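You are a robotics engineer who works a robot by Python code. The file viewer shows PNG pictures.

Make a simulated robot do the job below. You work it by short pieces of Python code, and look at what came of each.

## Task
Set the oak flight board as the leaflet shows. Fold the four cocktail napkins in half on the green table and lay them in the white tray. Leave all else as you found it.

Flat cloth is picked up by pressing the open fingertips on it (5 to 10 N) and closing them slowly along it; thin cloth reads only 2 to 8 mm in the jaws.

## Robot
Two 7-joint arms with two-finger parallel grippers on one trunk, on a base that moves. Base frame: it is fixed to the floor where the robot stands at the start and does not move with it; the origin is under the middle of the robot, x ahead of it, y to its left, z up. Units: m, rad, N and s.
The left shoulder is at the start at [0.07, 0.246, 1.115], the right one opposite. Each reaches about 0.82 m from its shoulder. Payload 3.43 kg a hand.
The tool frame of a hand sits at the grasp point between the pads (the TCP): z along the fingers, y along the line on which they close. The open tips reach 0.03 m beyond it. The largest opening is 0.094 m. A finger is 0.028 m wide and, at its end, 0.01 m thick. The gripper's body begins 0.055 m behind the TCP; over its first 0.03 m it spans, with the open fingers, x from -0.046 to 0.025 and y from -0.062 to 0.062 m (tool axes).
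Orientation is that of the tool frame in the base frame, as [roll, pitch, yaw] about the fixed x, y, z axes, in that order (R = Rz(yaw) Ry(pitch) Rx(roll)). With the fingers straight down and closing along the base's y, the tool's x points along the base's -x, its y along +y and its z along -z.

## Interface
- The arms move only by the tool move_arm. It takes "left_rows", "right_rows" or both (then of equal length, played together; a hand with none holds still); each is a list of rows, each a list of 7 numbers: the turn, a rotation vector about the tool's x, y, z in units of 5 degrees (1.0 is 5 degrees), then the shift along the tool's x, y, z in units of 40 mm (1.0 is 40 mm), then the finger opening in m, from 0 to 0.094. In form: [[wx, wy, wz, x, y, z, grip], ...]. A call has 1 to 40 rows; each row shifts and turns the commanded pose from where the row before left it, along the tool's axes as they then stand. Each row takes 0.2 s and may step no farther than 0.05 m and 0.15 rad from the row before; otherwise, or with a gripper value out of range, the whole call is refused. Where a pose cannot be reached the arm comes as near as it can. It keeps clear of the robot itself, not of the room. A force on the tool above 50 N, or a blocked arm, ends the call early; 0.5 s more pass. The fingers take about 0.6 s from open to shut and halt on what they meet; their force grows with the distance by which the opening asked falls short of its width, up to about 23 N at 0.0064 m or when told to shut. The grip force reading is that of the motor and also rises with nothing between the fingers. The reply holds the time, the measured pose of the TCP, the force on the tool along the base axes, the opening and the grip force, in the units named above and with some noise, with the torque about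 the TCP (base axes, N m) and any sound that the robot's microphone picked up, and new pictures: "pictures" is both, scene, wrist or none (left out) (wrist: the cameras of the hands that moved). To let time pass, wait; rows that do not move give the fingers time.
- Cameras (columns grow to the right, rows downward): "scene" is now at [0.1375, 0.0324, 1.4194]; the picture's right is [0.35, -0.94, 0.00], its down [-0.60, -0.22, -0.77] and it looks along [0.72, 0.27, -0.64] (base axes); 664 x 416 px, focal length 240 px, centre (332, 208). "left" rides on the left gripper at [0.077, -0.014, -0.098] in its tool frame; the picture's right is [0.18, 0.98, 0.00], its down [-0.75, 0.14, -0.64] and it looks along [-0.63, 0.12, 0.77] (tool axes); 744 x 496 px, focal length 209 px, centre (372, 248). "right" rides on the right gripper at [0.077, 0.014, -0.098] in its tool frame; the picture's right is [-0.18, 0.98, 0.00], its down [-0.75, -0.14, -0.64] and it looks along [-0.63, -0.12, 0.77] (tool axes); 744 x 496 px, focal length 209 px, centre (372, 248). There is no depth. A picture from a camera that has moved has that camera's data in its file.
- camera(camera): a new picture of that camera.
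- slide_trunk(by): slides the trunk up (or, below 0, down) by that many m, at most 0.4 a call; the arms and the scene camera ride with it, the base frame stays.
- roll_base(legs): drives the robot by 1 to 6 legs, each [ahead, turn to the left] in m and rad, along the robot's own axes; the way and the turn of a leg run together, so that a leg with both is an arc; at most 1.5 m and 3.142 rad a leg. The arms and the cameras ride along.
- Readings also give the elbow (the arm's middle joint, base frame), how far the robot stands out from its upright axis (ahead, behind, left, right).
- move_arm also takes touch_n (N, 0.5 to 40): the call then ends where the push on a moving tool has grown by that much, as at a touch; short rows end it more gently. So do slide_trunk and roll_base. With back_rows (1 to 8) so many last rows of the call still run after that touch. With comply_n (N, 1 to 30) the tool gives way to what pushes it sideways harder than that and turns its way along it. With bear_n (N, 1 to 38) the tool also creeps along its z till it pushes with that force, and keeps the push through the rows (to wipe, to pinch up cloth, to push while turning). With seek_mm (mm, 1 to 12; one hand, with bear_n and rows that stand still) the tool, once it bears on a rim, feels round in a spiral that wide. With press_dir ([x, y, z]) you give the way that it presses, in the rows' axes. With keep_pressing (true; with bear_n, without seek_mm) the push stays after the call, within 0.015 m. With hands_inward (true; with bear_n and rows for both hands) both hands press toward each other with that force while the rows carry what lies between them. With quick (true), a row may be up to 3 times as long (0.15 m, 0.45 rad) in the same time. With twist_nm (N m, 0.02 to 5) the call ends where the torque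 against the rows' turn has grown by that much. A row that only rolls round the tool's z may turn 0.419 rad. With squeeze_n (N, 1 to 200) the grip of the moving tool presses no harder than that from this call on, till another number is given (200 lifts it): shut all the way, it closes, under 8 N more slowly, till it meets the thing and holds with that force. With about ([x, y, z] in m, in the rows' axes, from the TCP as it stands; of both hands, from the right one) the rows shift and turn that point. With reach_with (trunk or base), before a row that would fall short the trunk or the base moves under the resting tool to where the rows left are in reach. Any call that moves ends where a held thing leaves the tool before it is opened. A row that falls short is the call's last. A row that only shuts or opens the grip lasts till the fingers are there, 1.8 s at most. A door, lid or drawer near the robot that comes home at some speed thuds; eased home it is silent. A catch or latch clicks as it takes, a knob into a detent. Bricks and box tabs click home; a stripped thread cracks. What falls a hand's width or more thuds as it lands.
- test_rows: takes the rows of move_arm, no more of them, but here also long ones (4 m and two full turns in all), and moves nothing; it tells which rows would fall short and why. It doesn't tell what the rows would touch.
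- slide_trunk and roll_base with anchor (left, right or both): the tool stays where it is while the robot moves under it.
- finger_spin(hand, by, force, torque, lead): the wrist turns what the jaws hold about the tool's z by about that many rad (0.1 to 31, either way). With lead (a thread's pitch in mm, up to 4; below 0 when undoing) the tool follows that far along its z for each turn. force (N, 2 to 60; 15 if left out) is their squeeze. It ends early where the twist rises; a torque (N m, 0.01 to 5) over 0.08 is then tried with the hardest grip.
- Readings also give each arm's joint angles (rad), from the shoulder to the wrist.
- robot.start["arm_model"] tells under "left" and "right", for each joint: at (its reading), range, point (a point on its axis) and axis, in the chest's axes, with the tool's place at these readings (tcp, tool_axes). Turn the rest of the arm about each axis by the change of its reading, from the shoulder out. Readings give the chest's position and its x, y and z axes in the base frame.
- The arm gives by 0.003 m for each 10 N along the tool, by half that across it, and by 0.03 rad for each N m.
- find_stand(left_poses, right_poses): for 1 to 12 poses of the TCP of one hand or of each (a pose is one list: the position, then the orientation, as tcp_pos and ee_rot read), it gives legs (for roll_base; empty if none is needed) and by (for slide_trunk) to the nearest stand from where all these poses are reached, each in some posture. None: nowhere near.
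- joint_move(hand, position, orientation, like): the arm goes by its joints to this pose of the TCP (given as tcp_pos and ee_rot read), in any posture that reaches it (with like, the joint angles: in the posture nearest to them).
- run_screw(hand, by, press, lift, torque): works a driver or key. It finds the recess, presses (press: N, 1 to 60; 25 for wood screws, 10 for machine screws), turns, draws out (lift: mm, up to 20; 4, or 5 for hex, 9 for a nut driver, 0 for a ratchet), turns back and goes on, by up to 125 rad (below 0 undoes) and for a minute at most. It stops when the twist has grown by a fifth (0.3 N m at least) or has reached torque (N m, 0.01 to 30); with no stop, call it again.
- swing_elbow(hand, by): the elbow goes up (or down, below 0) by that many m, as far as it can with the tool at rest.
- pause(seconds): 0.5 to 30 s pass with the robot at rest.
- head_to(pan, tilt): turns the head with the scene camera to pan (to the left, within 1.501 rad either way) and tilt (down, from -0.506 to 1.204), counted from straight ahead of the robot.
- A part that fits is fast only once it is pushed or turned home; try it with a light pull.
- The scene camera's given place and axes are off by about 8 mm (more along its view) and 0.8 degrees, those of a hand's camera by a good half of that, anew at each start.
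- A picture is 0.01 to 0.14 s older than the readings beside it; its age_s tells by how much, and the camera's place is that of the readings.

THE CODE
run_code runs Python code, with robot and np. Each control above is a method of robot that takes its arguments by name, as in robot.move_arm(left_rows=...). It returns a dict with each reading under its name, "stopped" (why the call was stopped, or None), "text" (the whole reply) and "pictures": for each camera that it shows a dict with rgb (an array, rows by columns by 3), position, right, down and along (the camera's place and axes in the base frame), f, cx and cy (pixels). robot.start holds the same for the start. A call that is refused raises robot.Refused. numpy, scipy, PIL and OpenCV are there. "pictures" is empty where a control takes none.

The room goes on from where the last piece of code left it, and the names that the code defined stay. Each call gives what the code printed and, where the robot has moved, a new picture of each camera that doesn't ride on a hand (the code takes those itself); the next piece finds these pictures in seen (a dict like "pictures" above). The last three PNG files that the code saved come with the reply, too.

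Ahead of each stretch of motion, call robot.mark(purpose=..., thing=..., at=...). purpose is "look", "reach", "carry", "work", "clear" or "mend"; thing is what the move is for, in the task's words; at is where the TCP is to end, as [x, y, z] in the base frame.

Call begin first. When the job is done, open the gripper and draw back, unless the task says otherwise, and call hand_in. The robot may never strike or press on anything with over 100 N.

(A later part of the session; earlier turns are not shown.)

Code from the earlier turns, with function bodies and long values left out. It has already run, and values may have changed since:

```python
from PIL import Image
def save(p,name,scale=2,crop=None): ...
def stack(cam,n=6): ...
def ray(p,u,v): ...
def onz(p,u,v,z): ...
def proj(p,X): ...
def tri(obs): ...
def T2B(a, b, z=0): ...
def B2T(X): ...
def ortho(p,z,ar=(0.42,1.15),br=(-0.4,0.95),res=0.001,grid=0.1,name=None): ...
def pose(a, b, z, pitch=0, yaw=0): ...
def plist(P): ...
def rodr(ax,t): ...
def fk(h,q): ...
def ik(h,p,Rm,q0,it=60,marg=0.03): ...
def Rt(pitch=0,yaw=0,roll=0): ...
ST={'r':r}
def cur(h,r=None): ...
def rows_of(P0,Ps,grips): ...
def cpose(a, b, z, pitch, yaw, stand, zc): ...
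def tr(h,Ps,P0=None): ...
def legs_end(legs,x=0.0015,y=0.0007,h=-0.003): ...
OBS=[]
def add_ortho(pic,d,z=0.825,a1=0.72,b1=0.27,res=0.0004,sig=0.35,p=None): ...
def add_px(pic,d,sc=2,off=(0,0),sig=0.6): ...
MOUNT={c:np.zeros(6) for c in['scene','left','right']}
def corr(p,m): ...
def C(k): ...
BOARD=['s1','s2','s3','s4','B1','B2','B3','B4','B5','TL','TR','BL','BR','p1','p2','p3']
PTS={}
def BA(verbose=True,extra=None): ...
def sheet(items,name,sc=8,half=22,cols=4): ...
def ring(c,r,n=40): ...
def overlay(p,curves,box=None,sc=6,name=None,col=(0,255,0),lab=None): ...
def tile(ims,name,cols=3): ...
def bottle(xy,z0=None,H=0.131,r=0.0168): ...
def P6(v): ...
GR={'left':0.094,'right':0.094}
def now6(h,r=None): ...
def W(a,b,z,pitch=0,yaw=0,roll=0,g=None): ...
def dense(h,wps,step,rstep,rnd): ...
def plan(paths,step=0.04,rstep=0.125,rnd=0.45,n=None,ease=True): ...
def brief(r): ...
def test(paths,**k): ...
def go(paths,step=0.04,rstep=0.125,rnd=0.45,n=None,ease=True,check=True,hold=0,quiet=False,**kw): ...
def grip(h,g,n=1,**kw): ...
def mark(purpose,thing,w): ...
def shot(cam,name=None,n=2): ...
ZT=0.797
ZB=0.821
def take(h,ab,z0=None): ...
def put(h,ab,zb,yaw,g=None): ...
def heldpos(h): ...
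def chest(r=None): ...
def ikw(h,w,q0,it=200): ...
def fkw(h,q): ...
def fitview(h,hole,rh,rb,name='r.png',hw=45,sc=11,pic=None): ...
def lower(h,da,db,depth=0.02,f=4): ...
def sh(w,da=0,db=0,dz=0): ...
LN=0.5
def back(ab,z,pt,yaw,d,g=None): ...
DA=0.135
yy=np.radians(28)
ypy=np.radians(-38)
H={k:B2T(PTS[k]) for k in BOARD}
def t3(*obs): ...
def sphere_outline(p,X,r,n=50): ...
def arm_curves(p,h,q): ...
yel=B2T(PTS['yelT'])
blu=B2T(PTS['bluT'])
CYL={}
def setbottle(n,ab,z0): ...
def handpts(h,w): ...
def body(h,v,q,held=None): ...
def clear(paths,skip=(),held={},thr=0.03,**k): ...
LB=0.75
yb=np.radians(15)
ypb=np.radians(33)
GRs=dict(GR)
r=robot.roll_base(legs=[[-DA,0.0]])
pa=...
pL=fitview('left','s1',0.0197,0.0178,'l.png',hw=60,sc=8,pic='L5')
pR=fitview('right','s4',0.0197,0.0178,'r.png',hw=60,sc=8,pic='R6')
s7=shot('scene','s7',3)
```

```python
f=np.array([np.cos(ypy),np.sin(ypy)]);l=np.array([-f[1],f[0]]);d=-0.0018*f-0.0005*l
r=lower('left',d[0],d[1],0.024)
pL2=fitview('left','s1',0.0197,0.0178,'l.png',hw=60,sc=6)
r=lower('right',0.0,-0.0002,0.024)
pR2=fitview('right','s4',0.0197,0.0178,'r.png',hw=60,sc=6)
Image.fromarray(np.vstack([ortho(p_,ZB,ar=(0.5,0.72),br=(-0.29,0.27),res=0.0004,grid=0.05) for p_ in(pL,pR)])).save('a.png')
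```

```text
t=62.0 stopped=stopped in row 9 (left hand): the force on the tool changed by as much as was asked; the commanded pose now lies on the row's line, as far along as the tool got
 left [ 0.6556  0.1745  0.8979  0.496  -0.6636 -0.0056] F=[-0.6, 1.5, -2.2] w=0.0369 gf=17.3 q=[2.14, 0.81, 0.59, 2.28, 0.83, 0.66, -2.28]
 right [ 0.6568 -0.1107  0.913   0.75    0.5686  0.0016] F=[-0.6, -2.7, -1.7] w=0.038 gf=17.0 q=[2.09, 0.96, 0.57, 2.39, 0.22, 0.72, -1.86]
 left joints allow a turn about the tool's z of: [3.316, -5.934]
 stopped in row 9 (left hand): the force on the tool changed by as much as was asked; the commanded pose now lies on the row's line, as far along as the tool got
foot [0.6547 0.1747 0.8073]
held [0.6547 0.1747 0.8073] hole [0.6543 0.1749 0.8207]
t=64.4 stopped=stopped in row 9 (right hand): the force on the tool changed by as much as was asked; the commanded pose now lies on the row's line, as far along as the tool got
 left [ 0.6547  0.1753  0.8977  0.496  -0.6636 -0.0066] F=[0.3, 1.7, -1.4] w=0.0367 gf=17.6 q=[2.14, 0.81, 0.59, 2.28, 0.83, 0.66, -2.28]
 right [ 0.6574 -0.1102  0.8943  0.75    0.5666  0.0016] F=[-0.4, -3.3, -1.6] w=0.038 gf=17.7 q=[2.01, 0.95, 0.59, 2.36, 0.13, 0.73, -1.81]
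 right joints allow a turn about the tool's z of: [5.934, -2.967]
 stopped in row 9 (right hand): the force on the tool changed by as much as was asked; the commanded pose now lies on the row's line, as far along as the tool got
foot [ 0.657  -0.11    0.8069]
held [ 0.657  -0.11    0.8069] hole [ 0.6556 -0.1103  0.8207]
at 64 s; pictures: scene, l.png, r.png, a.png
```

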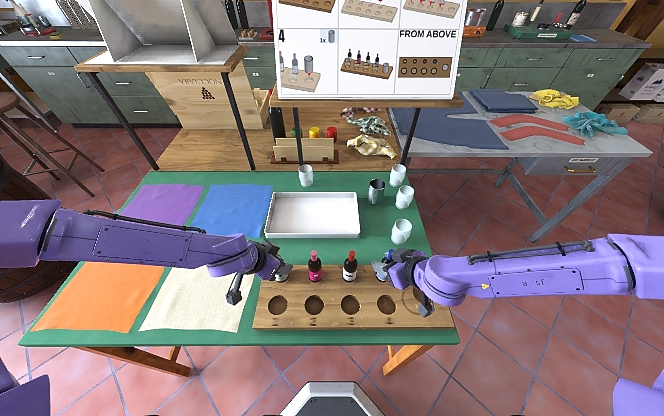

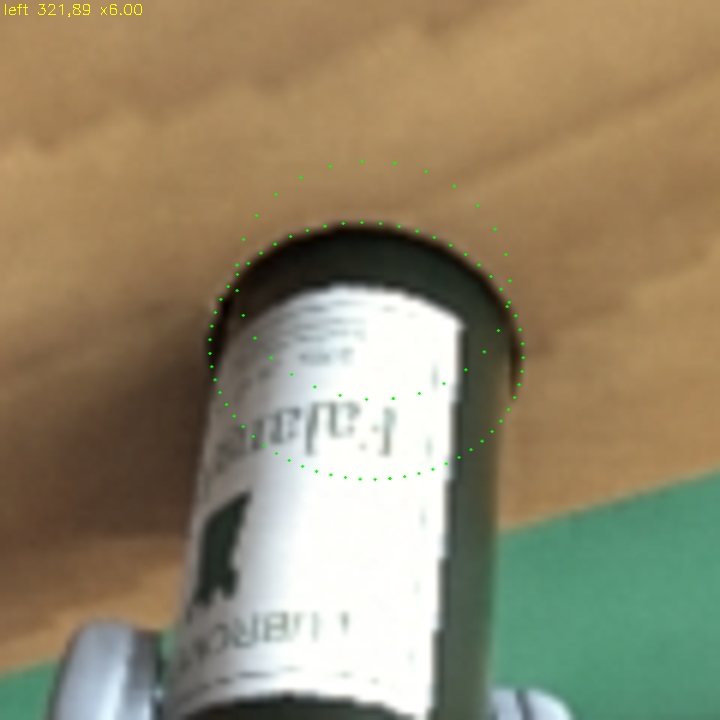

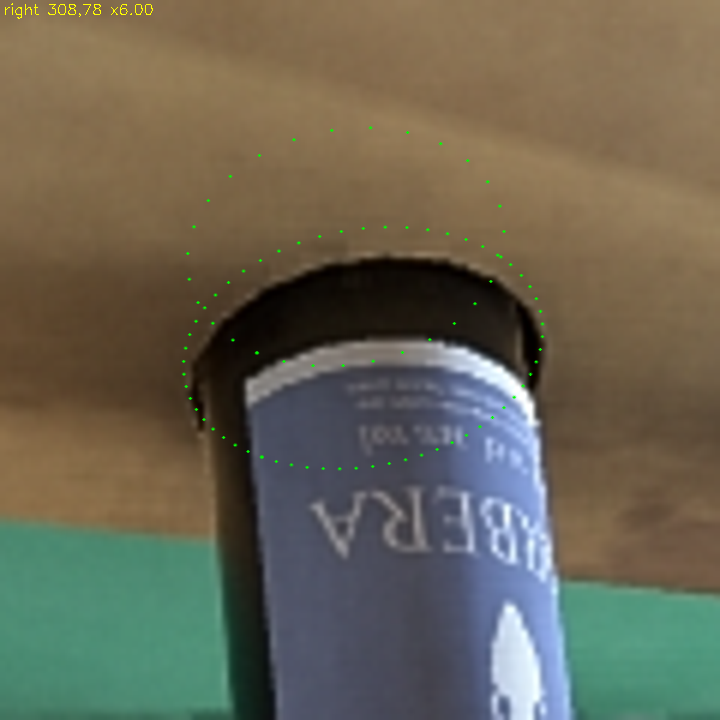

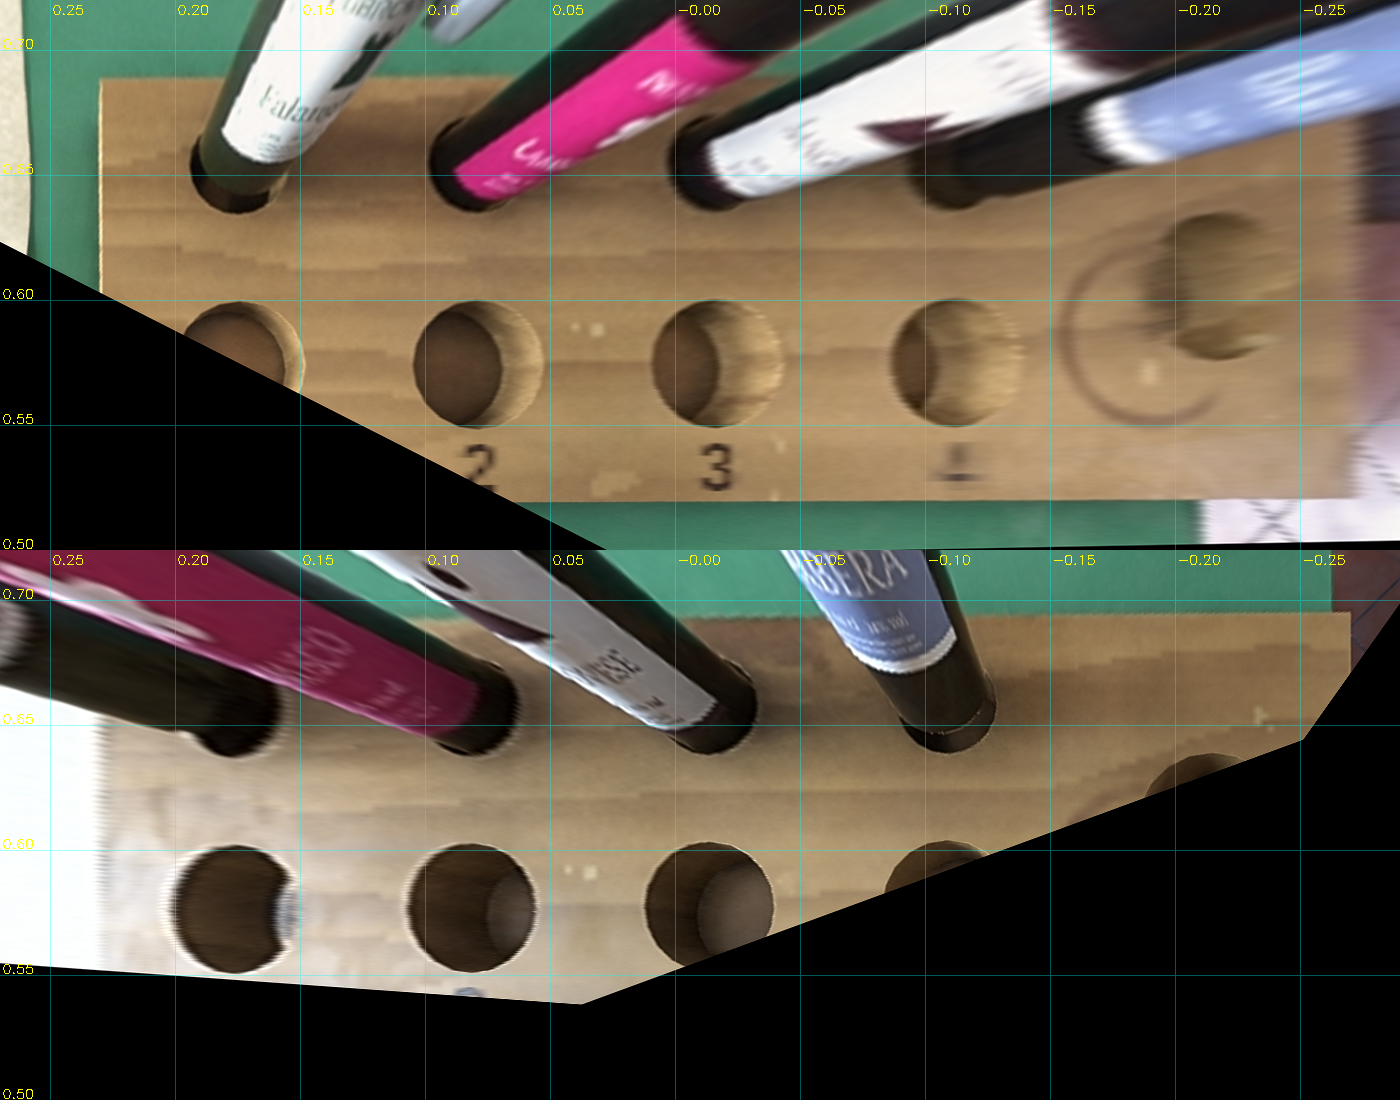

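```python
add_ortho('L5',dict(B2=(479,365),B3=(718,363.5),B4=(957,362),TL=(100,79),p1=(597,329),p2=(1149,372),s1=(239,164)),z=ZB,p=pL,sig=0.5)
add_ortho('R6',dict(B1=(235,359),B2=(471.5,358),B3=(709,356.5),s4=(948,154.5),TR=(1351,62),p1=(590,322),p3=(1259,165)),z=ZB,p=pR,sig=0.5)
BA(False);H={k:B2T(PTS[k]) for k in BOARD};print(MOUNT)
for k in['G1','G2','G3','G4','cup','s1','s4','B1','B2','B3','B4','B5','cNR']: print(k,B2T(PTS[k]))
def glass(X,z0=None,prof=((0,0.0225),(0.028,0.0275),(0.076,0.0245))):
    z0=ZT if z0 is None else z0
    return [ring([X[0],X[1],z0+h],rr) for h,rr in prof]
cupp=((0,0.027),(0.086,0.027))
tile([overlay(C(k),glass(PTS[n]),lab=n+k) for n,k in[('G4','R2'),('G4','s6'),('G3','R4'),('G3','s6'),('G2','R5'),('G1','L4'),('G1','R5')]]+[overlay(C(k),glass(PTS['cup'],prof=cupp),lab=k) for k in['R5','R4']],'a.png',3)
```

```text
{'scene': array([-0.0018,  0.0055,  0.0011, -0.0002,  0.0026, -0.0023]), 'left': array([-0.0016,  0.0013, -0.0062, -0.0022,  0.0079,  0.0023]), 'right': array([-0.004 , -0.0031, -0.0051,  0.0018, -0.0034, -0.0039])}
G1 [1.0622 0.1326 0.8742]
G2 [ 1.0614 -0.2222  0.8785]
G3 [ 0.9429 -0.2265  0.8773]
G4 [ 0.7981 -0.1872  0.8701]
cup [ 0.9673 -0.1273  0.884 ]
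s1 [0.6543 0.1751 0.8227]
s4 [ 0.6554 -0.1099  0.8226]
B1 [0.5744 0.1746 0.8226]
B2 [0.5746 0.0796 0.8226]
B3 [ 0.5751 -0.0152  0.8226]
B4 [ 0.5755 -0.1103  0.8226]
B5 [ 0.606  -0.2152  0.8226]
cNR [0.514  0.2733 0.7992]
at 64 s; pictures: a.png
```

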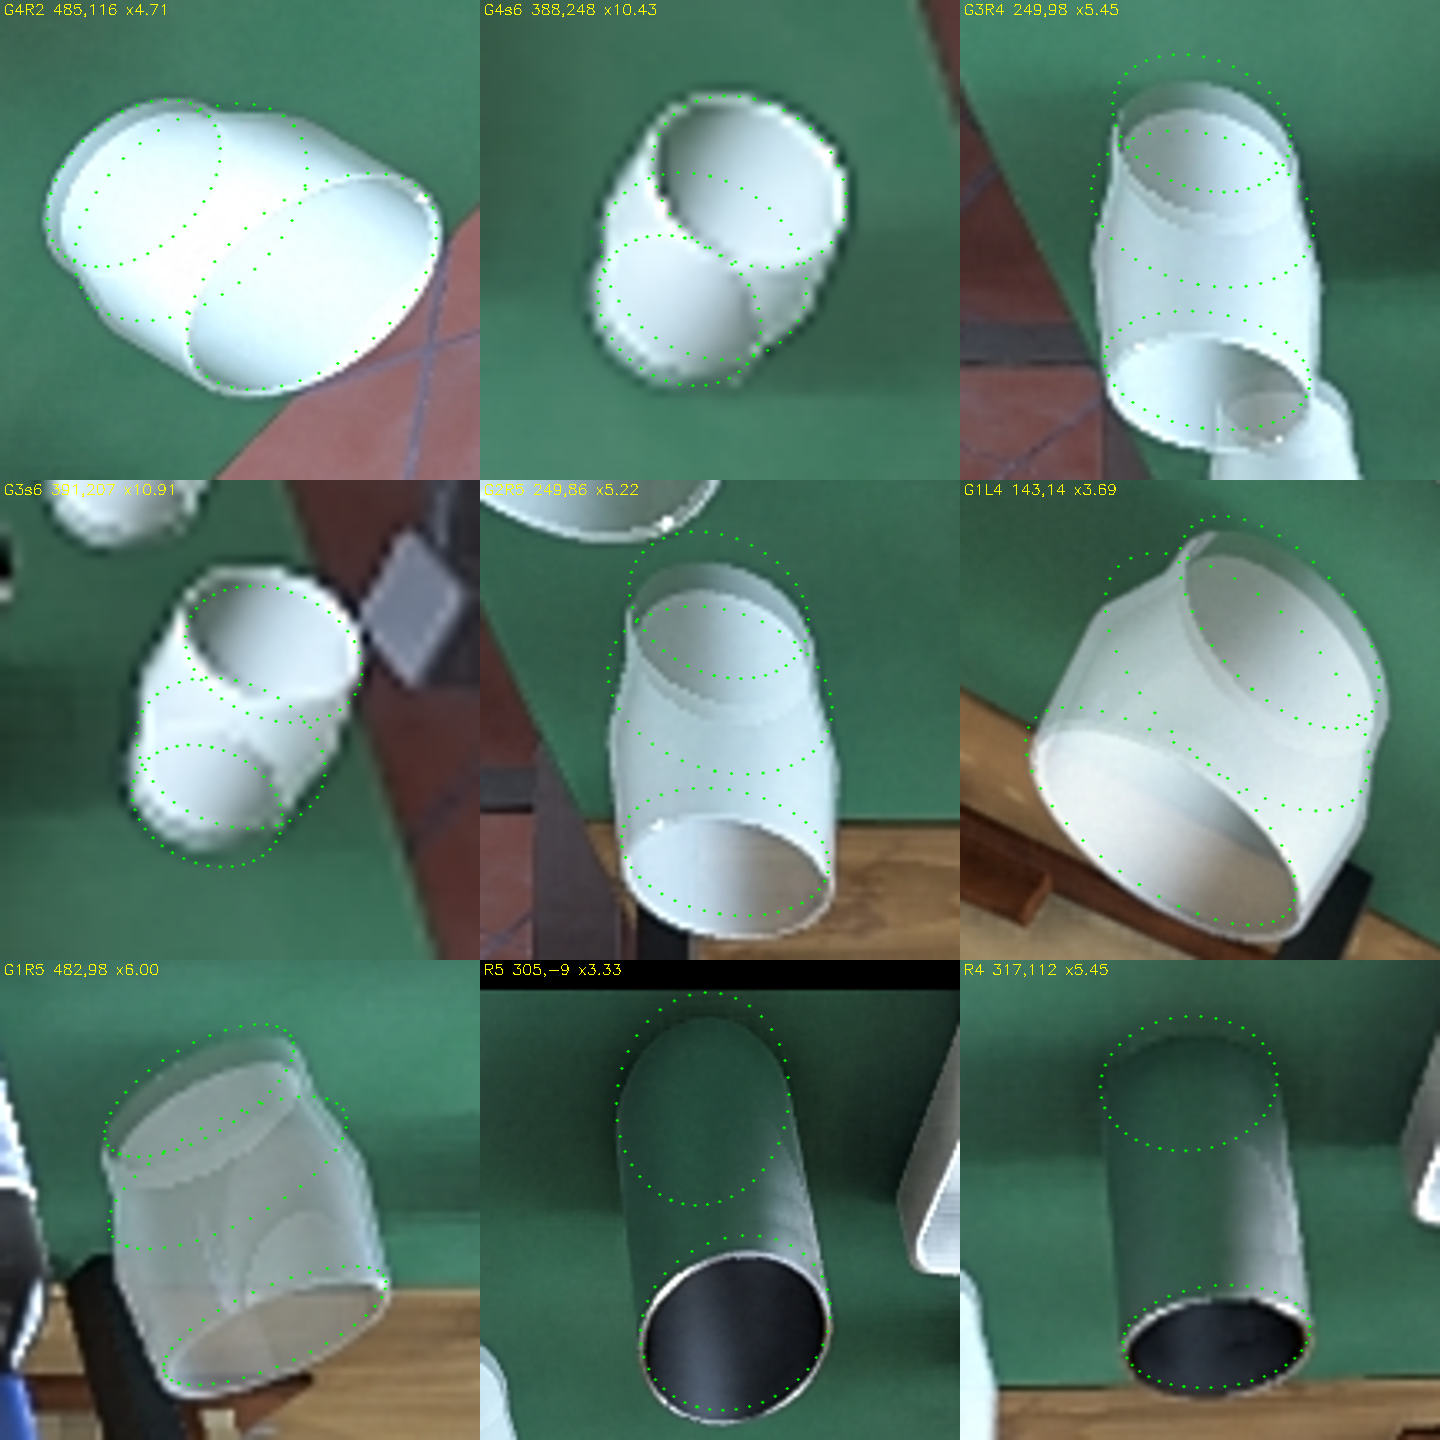

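```python
ZT=0.799;ZB=0.8226;ZF=0.809
OB={}
for n,hh in[('G1',0.076),('G2',0.076),('G3',0.076),('G4',0.076),('cup',0.086)]:
    a=np.array([B2T(onz(C(o[0]),o[2],o[3],ZT+hh)) for o in OBS if o[1]==n]);print(n,[o[0] for o in OBS if o[1]==n],a[:,:2].round(4).tolist());OB[n]=a.mean(0)
setbottle('yel',H['s1'],ZF);setbottle('blu',H['s4'],ZF)
G4=np.array([0.797,-0.1865]);y4=0.0
vl=now6('left');vr=now6('right')
GRs=dict(GR);GR.update(left=0.06,right=0.06)
def backv(v,d,up=0,g=None): return W(v[0]-d*np.sin(v[3])*np.cos(v[4]),v[1]-d*np.sin(v[3])*np.sin(v[4]),v[2]+d*np.cos(v[3])+up,*v[3:],g=g)
stL=W(0.76,0.26,0.99,0.7,-0.3,g=0.08)
pa={'left':[backv(vl,0.06,0.02),W(0.66,0.25,1.0,0.55,-0.5),stL],'right':[backv(vr,0.06,0.03),W(0.68,-0.19,1.0,0.45,0.3),W(*G4,0.93,0,y4,g=0.08)]}
clear(pa,thr=0.04);GR.update(GRs)
```

```text
G1 ['s6', 's5', 'R5', 'L4'] [[1.0632, 0.1339], [1.062, 0.1343], [1.0642, 0.1339], [1.0601, 0.1331]]
G2 ['s5', 'R4', 'R5'] [[1.0639, -0.2202], [1.0691, -0.2237], [1.0663, -0.2233]]
G3 ['s6', 'R4', 'R5'] [[0.948, -0.2257], [0.9463, -0.2277], [0.9442, -0.2272]]
G4 ['s6', 's5', 'R4', 'R2'] [[0.7964, -0.1865], [0.7971, -0.1843], [0.7938, -0.1863], [0.8005, -0.1857]]
cup ['s6', 's5', 'R4', 'R5'] [[0.9682, -0.1264], [0.9696, -0.1258], [0.9662, -0.1278], [0.9658, -0.1279]]
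left 11 rows {'pink': (0.034, 0, 'hand'), 'yel': (0.012, 1, 'hand'), 'yelneck': (0.009, 3, 'hand')}
right 11 rows {'red': (0.033, 0, 'hand'), 'G4': (0.026, 10, 'hand'), 'blu': (0.011, 0, 'hand'), 'bluneck': (0.008, 3, 'hand')}
between arms 0.188
right hand would fall short: row 2, 3 (row 2: joint 4 at its end (1 is at the shoulder); short by 0.004 m and 0.0 rad; another posture of the arm reaches the last pose; with reach_with the robot looks for a place from which the rows are in reach)
at 64 s; pictures: scene
```

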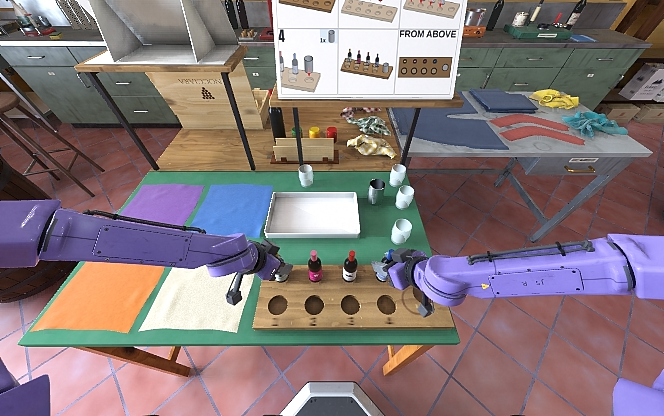

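```python
GRs=dict(GR);GR.update(left=0.06,right=0.06)
stL=W(0.78,0.30,0.99,0.7,-0.3,g=0.08)
pa={'left':[W(vl[0],vl[1]+0.003,0.99,0.45,vl[4]),W(0.70,0.24,1.005,0.55,-0.5),stL],'right':[W(vr[0],vr[1],0.945,0.68,vr[4]),W(vr[0]+0.005,vr[1]-0.005,1.0,0.5,vr[4]),W(0.75,-0.175,0.99,0.15,0.15,g=0.08),W(*G4,0.925,0,y4,g=0.08)]}
clear(pa,thr=0.04);GR.update(GRs)
mark('clear','yellow and blue bottles',W(*G4,0.925))
r=robot.move_arm(left_rows=[[0]*6+[0.06]],right_rows=[[0]*6+[0.06]]);ST['r']=r;GR.update(left=0.06,right=0.06)
mark('reach','glass',W(*G4,ZT+0.055))
go(pa)
p=shot('right','R7');overlay(p,glass(T2B(*G4),prof=((0,0.0225),(0.036,0.027),(0.076,0.0245))),box=(300,110,450,260),sc=6,name='r.png');
```

```text
left 11 rows {'pink': (0.031, 0, 'hand'), 'yel': (0.011, 1, 'hand'), 'yelneck': (0.01, 3, 'hand')}
right 11 rows {'red': (0.027, 0, 'hand'), 'redneck': (0.037, 0, 'hand'), 'G4': (0.022, 10, 'hand'), 'blu': (0.011, 0, 'hand'), 'bluneck': (0.016, 2, 'hand')}
between arms 0.176
every row is in reach
t=68.7 stopped=None
 left [ 0.7795  0.3003  0.9895  0.702  -0.3006  0.0066] F=[-0.5, 1.0, -1.6] w=0.0804 gf=0.0 q=[2.41, 1.02, 0.48, 2.05, 1.06, 0.62, -2.43]
 right [ 0.7966 -0.1858  0.9247  0.003  -0.0024  0.0004] F=[-0.2, 0.3, 0.3] w=0.079 gf=0.3 q=[2.07, 0.44, 0.59, 1.43, 1.92, 1.16, -2.9]
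 left joints allow a turn about the tool's z of: [3.84, -5.76]
 right joints allow a turn about the tool's z of: [6.283, 0.0]
at 69 s; pictures: scene, r.png
```

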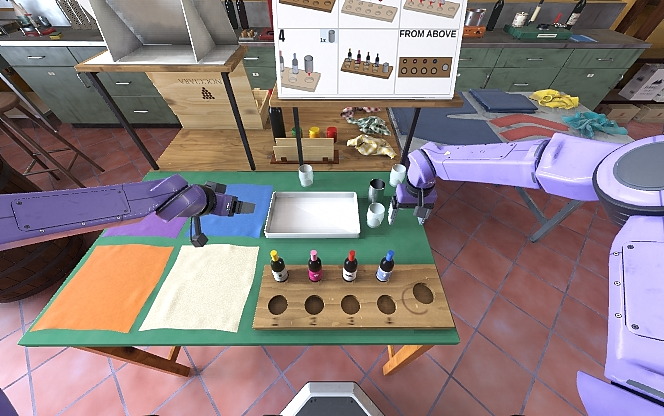

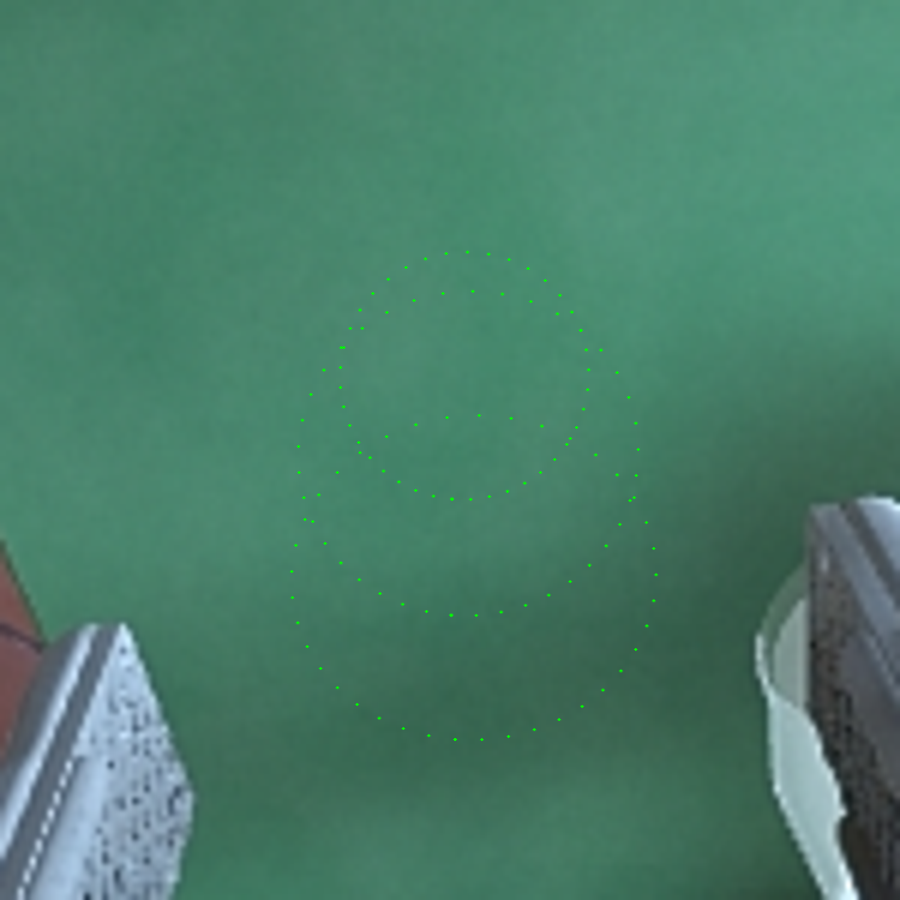

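```python
print(ST['r']['text'])
s8=shot('scene','s8',4);save(s8,'a.png',7,(260,150,460,300));save(C('R7'),'r.png',2);pl=shot('left','L6');save(pl,'l.png',2)
```

```text
t: 68.7
left_tcp_pos: [0.6682, 0.5014, 0.9895]
left_ee_rot: [3.135, 0.702, 3.117]
left_ft_force: [-0.5, 1.0, -1.6]
left_wrist_torque: [-0.12, -0.24, -0.12]
left_width: 0.0804
left_grasp_force: 0.0
left_joint angles: [2.407, 1.018, 0.478, 2.046, 1.056, 0.618, -2.426]
left_elbow: [0.263, 0.614, 1.279]
right_tcp_pos: [0.8171, 0.0383, 0.9247]
right_ee_rot: [-3.142, 0.003, -2.868]
right_ft_force: [-0.2, 0.3, 0.3]
right_wrist_torque: [-0.05, -0.04, 0.0]
right_width: 0.079
right_grasp_force: 0.3
right_joint angles: [2.073, 0.435, 0.593, 1.433, 1.92, 1.159, -2.897]
right_elbow: [0.604, -0.161, 1.283]
left joints allow a turn about the tool's z of: [3.84, -5.76]
right joints allow a turn about the tool's z of: [6.283, 0.0]
trunk travel left (down, up): [-0.755, 0.085]
robot x, y, heading: [0.2015, 0.0884, 0.267]
stands out: [0.63, 0.27, 0.57, 0.43]
chest position: [0.2027, 0.0926, 1.1748]
chest axes: [[0.9625, 0.2711, -0.0004], [-0.2711, 0.9625, -0.0001], [0.0003, 0.0001, 1.0]]
head pan, tilt: [0.002, 0.852]
at 69 s; pictures: a.png, r.png, l.png
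```

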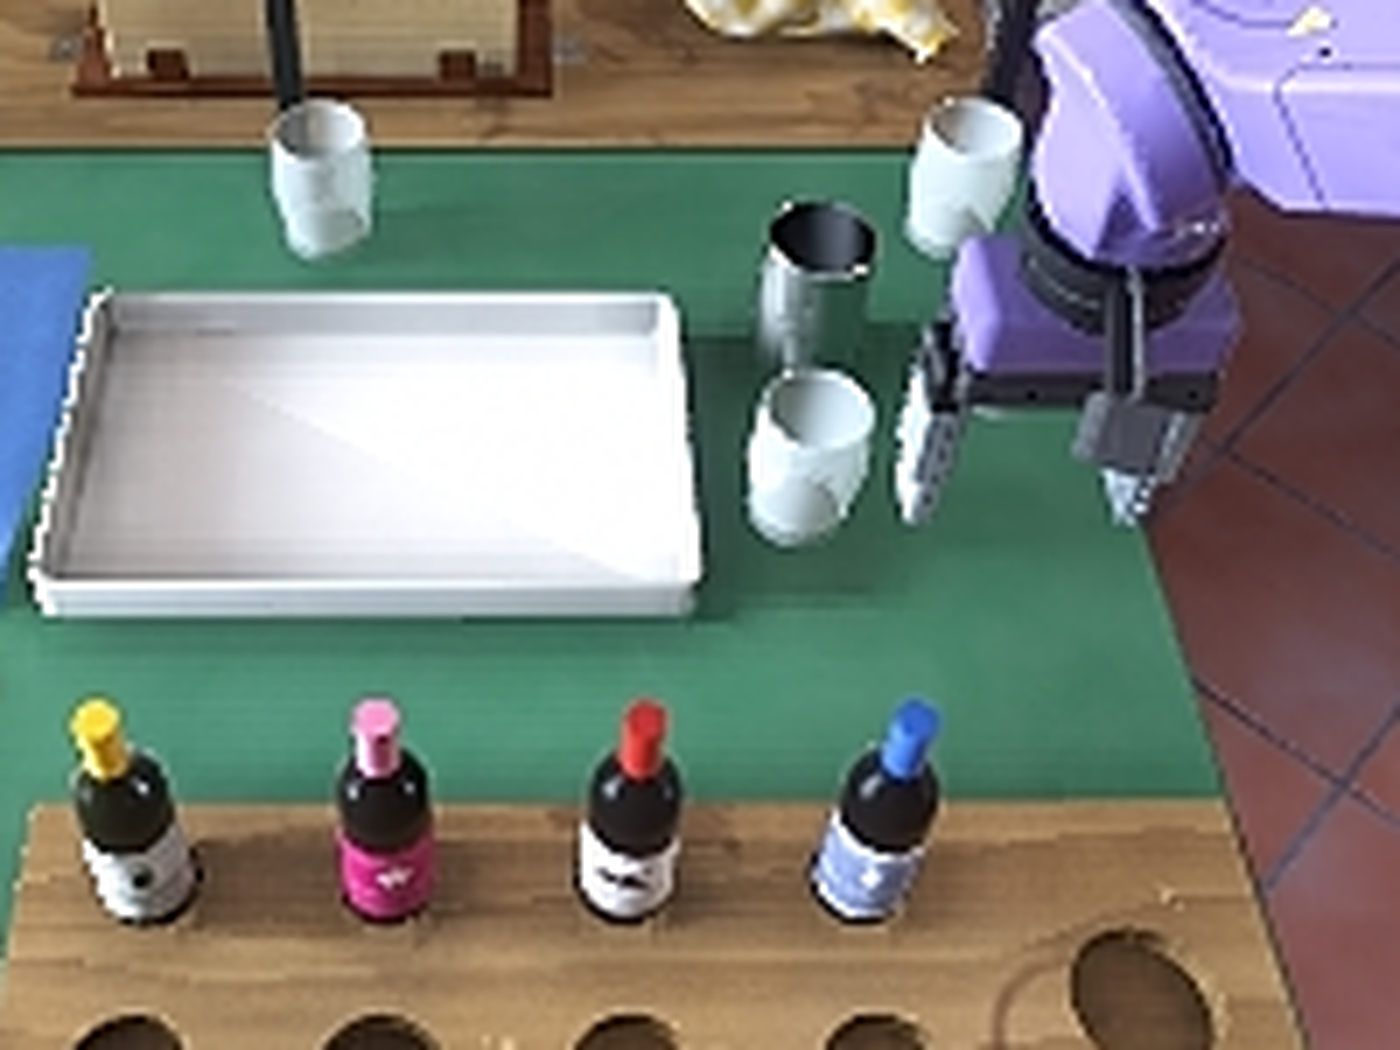

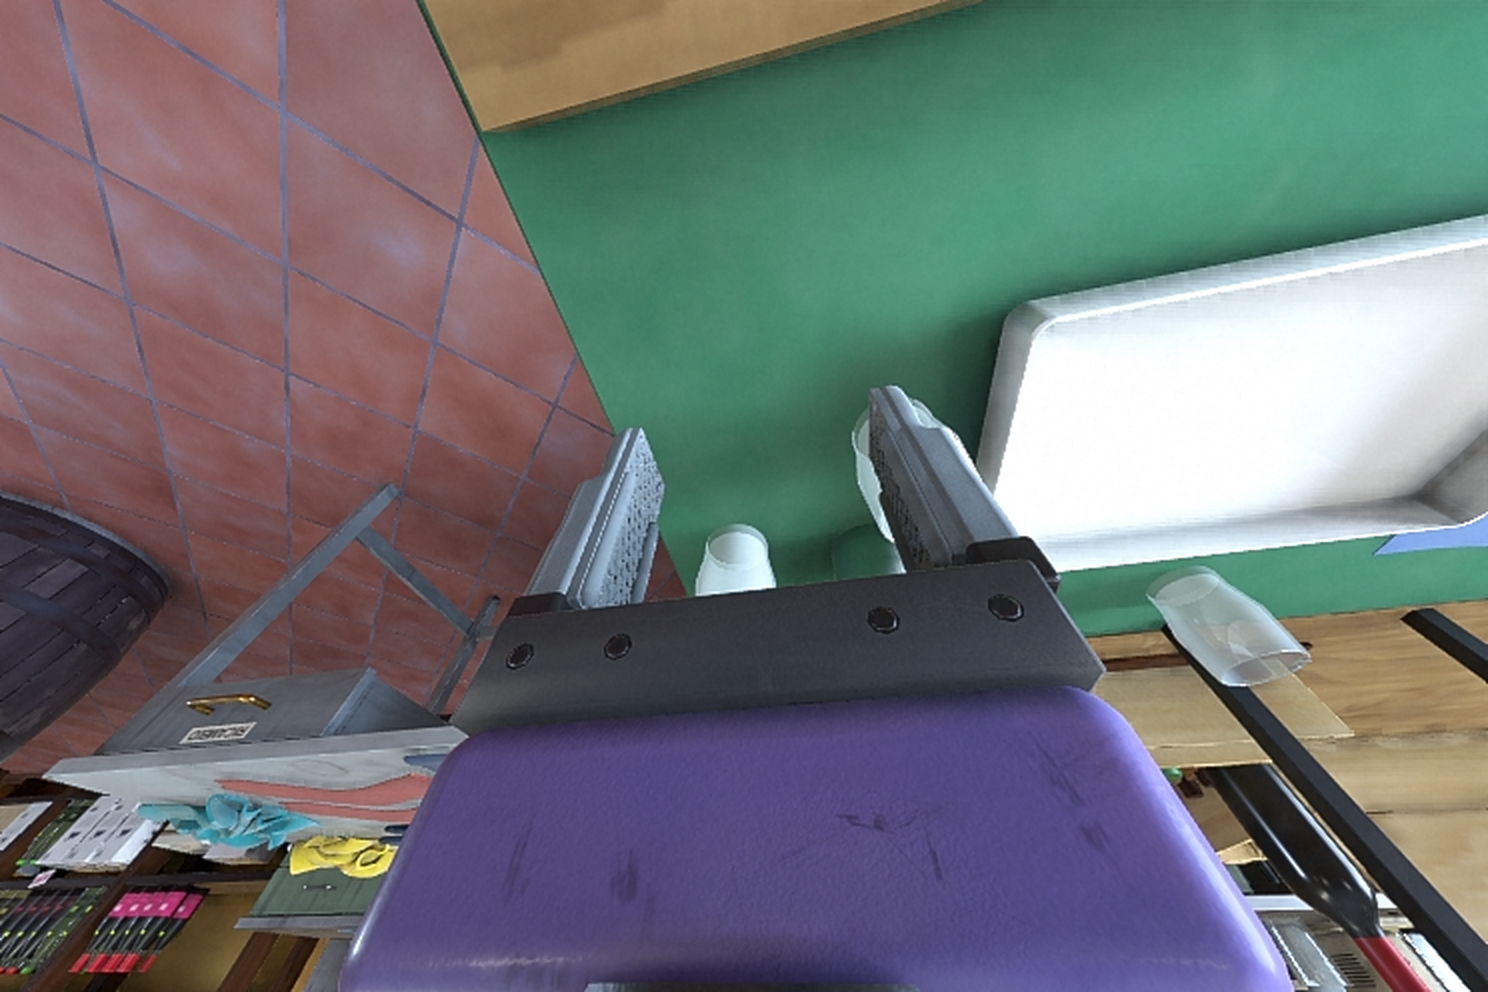

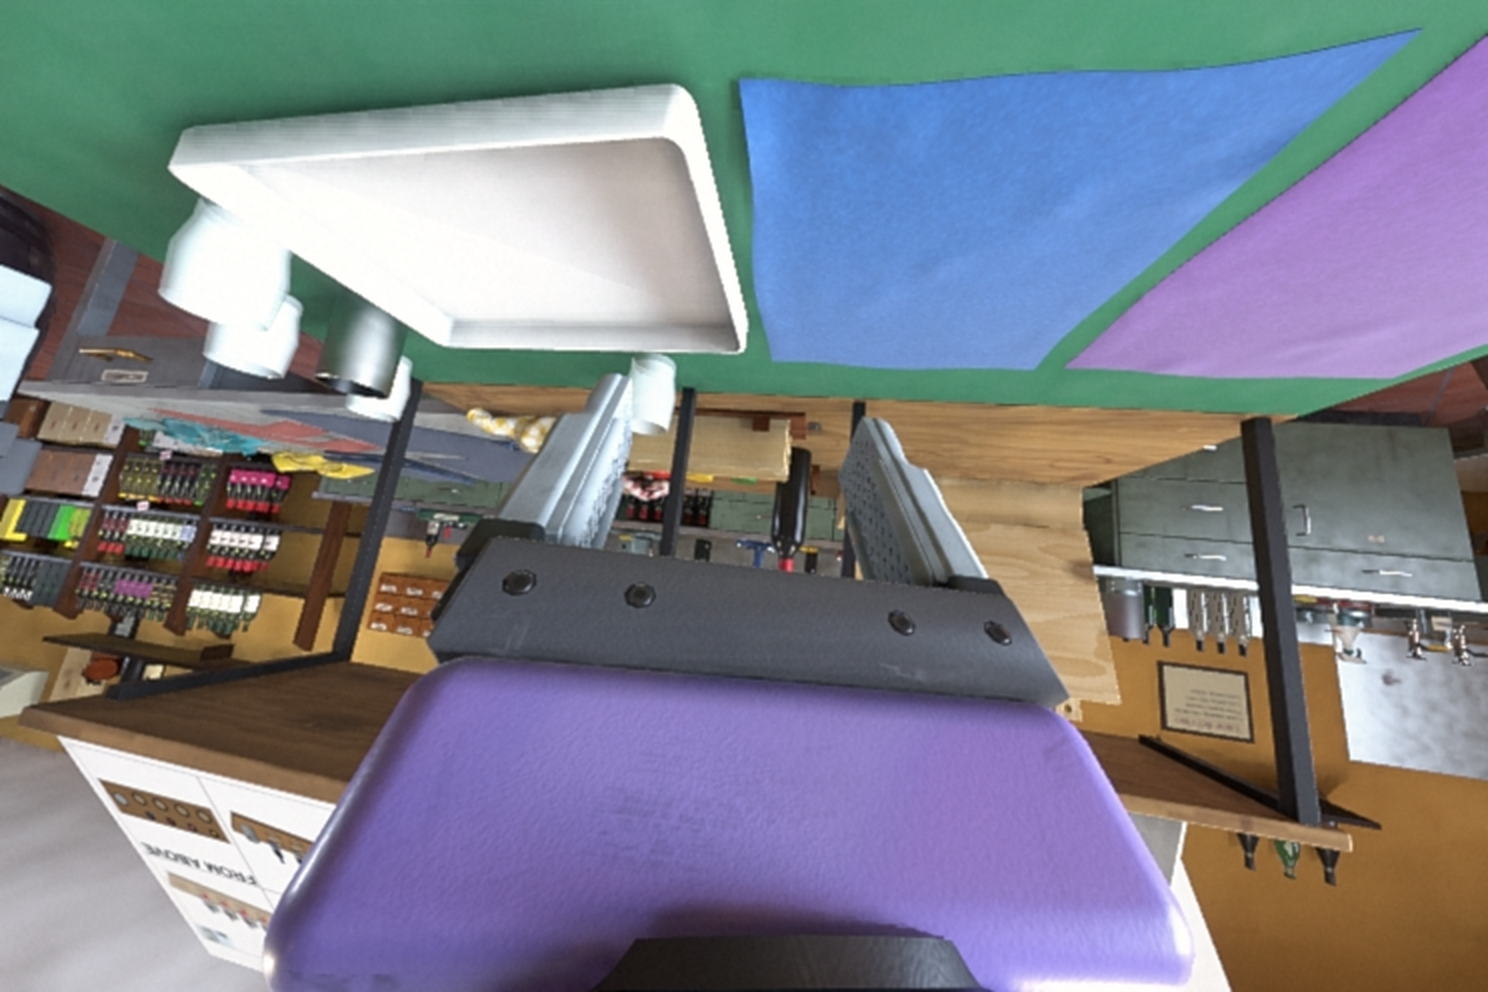

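```python
gp=((0,0.0225),(0.036,0.027),(0.076,0.0245))
g=B2T(onz(s8,260+819/7,150+408/7,ZT+0.076));print(g)
G4=g[:2];CYL['G4']=(g[0],g[1],0.028,0.876)
tile([overlay(C(k),glass(T2B(*G4),prof=gp),lab=k) for k in['s8','L6','R7']]+[overlay(C(k),glass(T2B(*OB[n][:2]),prof=gp if n!='cup' else cupp),lab=n+k) for n,k in[('cup','s8'),('G3','R7'),('G2','s8')]],'a.png',3)
y4=-0.9
pa={'right':[W(G4[0],G4[1],0.935,0,y4,g=0.08)]}
clear(pa,thr=0.04,step=0.02,rstep=0.09)
```

```text
[ 0.864  -0.1124  0.875 ]
right 11 rows {'shelf': (0.017, 10, 'wrist'), 'G4': (0.021, 2, 'hand')}
between arms 0.26
every row is in reach
at 69 s; pictures: scene, a.png
```

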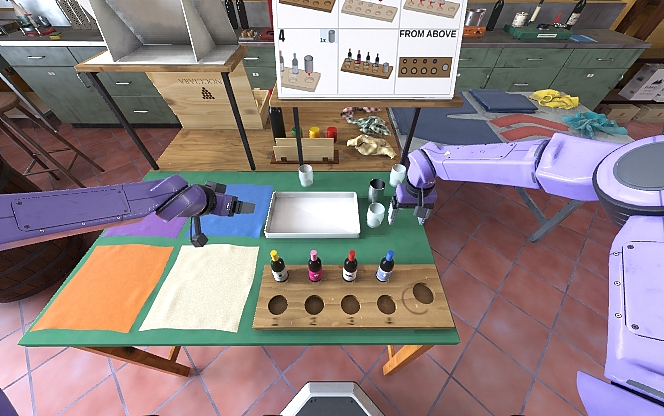

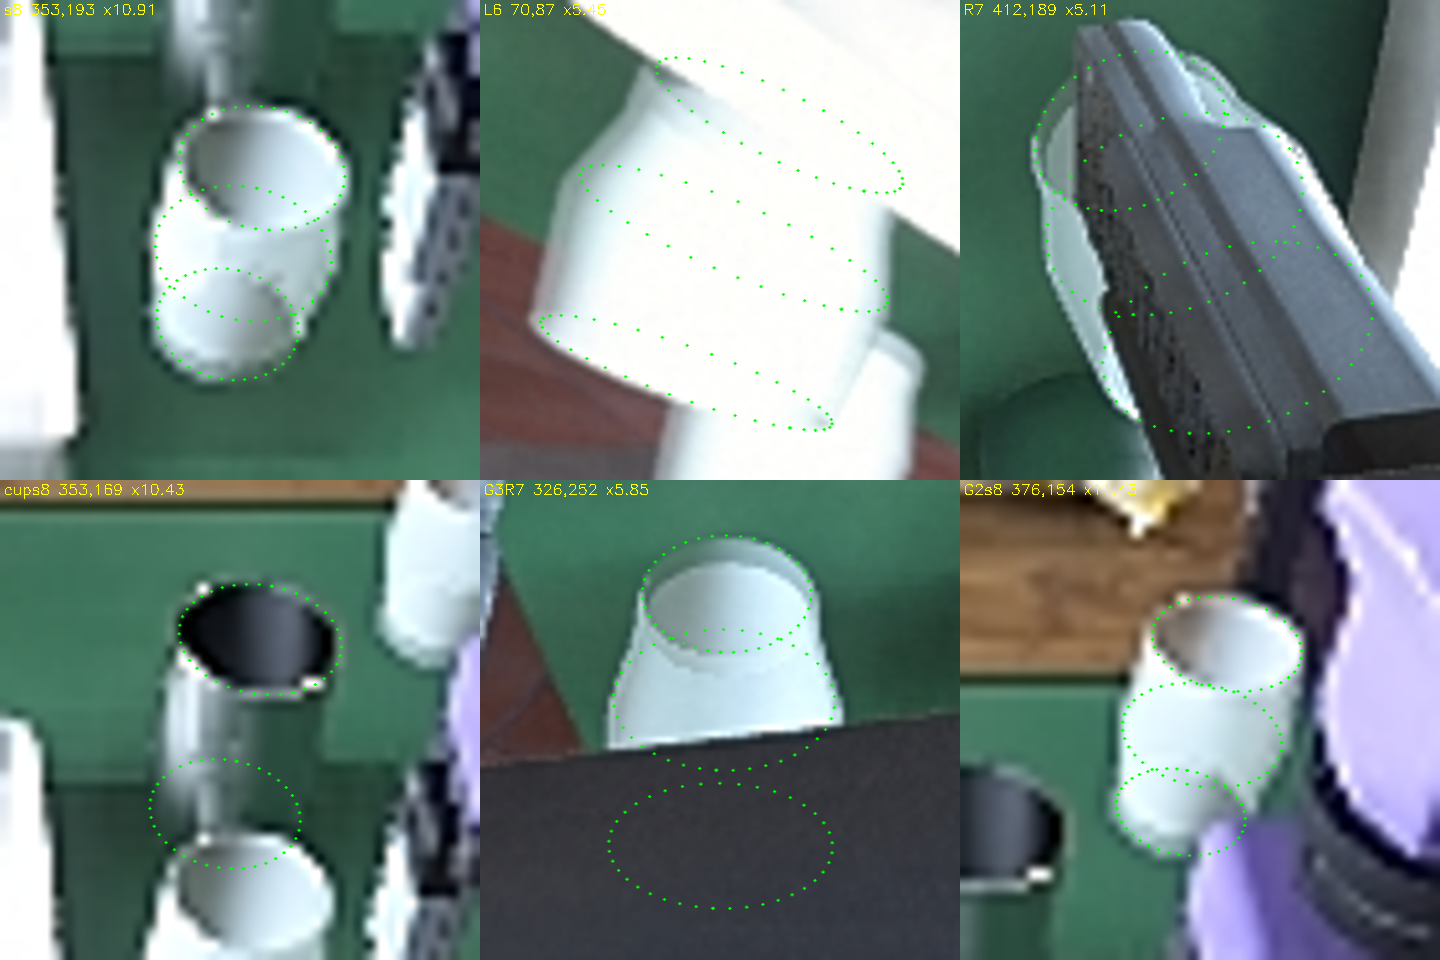

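```python
gp=((0,0.0227),(0.037,0.0283),(0.076,0.025))
L4_=0.25
mark('reach','glass',W(*G4,ZT+0.056))
pa={'right':[W(0.80,-0.165,0.94,0.08,-0.25),back(G4,ZT+0.056,L4_,y4,0.075,g=0.08)]}
clear(pa,thr=0.04,step=0.02,rstep=0.1)
go(pa,step=0.02,rstep=0.1)
p=shot('right');overlay(p,glass(T2B(*G4),prof=gp),box=(300,110,450,260),sc=6,name='r.png');
```

```text
right 11 rows {'G4': (0.023, 8, 'hand')}
between arms 0.222
every row is in reach
t=71.5 stopped=None
 left [ 0.7794  0.3004  0.9896  0.702  -0.3026  0.0066] F=[-0.5, 1.3, -1.3] w=0.0804 gf=0.1 q=[2.4, 1.02, 0.48, 2.05, 1.05, 0.62, -2.42]
 right [ 0.8523 -0.0978  0.9278  0.246  -0.8976 -0.0056] F=[-0.8, -0.1, 0.0] w=0.079 gf=0.1 q=[1.99, 0.02, 0.53, 1.13, 1.93, 1.18, -1.85]
 right joints allow a turn about the tool's z of: [5.061, -1.047]
at 71 s; pictures: scene, r.png
```

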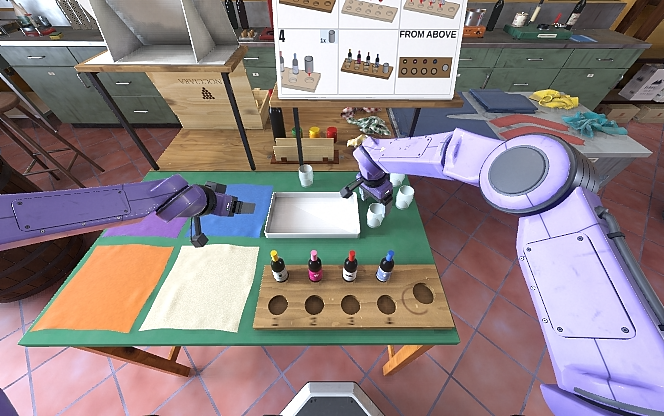

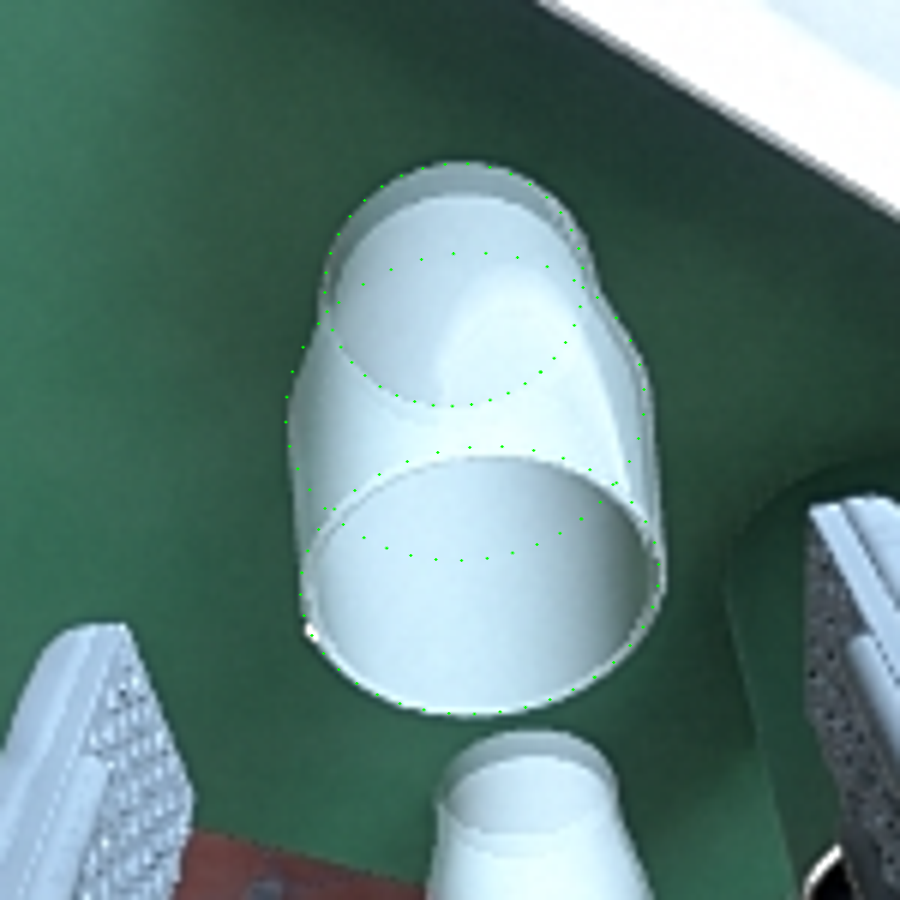

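```python
go({'right':[W(*G4,ZT+0.056,L4_,y4)]},step=0.02,quiet=True)
r=grip('right',0.0,squeeze_n=10)
take('right',G4);CYL.pop('G4')
yp=-0.45
pa={'right':[put('right',G4,ZT+0.05,y4),put('right',[0.76,-0.112],0.975,-0.7),put('right',[0.585,-0.11],0.98,yp),put('right',H['B4'],0.90,yp),put('right',H['B4'],ZB+0.005,yp)]}
GR['right']=0.056;clear(pa,thr=0.04,step=0.03,held={'right':(0.027,0.076)});GR['right']=0
```

```text
t=74.9 stopped=None
 left [ 0.7792  0.3004  0.9897  0.702  -0.3026  0.0066] F=[-0.4, 1.2, -1.5] w=0.0804 gf=0.0 q=[2.4, 1.02, 0.48, 2.05, 1.05, 0.62, -2.42]
 right [ 0.8644 -0.1125  0.8553  0.253  -0.8976  0.0016] F=[-0.9, 1.2, 0.9] w=0.0557 gf=8.5 q=[1.8, 0.0, 0.5, 0.99, 1.92, 1.08, -1.84]
 left_mean force: [-0.35, 1.12, -1.36]
 right_mean force: [-0.48, 0.38, 0.67]
 right joints allow a turn about the tool's z of: [5.061, -1.047]
bottom in tool [ 0.0144 -0.0001  0.0544]
right 20 rows {'trayR': (0.027, 0, 'held'), 'board': (0.007, 19, 'held'), 'cup': (0.037, 0, 'hand'), 'blu': (0.033, 19, 'hand'), 'bluneck': (0.028, 10, 'held')}
between arms 0.238
every row is in reach
at 75 s; pictures: scene
```

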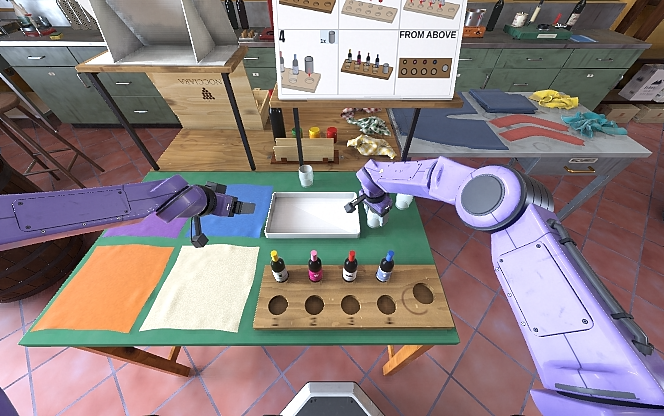

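```python
def jspeed(paths,**k):
    rows,V=plan(paths,**k)
    for h,vv in V.items():
        q=np.array(ST['r'][h+'_joint angles']);Q=[q]
        for v in vv: q,e=ikw(h,v,q,30);Q.append(q)
        print(h,'max joint step',np.abs(np.diff(Q,axis=0)).max(0).round(2),'end',q.round(2),'j4max',np.max(Q,0)[3].round(2),'j6min',np.min(Q,0)[5].round(2))
pa={'right':[put('right',G4,ZT+0.05,y4),put('right',[0.76,-0.112],0.985,-0.7),put('right',[0.575,-0.11],0.99,yp),put('right',H['B4']-[0.004,0,0],0.90,yp),put('right',H['B4'],ZB+0.005,yp)]}
jspeed(pa,step=0.028)
mark('carry','glass',put('right',H['B4'],ZF,yp))
go(pa,step=0.028)
p=fitview('right','B4',0.0255,0.0227,'r.png',hw=65,sc=7)
```

```text
right max joint step [0.09 0.08 0.03 0.12 0.13 0.09 0.17] end [ 2.45  0.01  0.45  2.37  1.3   0.54 -0.84] j4max 2.45 j6min 0.54
t=79.8 stopped=None
 left [ 0.7793  0.3002  0.9897  0.702  -0.3026  0.0066] F=[-0.5, 0.9, -1.7] w=0.0804 gf=0.1 q=[2.4, 1.02, 0.48, 2.05, 1.05, 0.62, -2.42]
 right [ 0.5755 -0.1104  0.8831  0.255  -0.4556  0.0056] F=[-0.2, -0.4, 0.0] w=0.0557 gf=8.3 q=[2.32, 0.24, 0.53, 2.37, 1.14, 0.82, -0.97]
 right joints allow a turn about the tool's z of: [6.109, -2.269]
held [ 0.5754 -0.1101  0.8268] hole [ 0.5755 -0.1103  0.8226]
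at 80 s; pictures: scene, r.png
```

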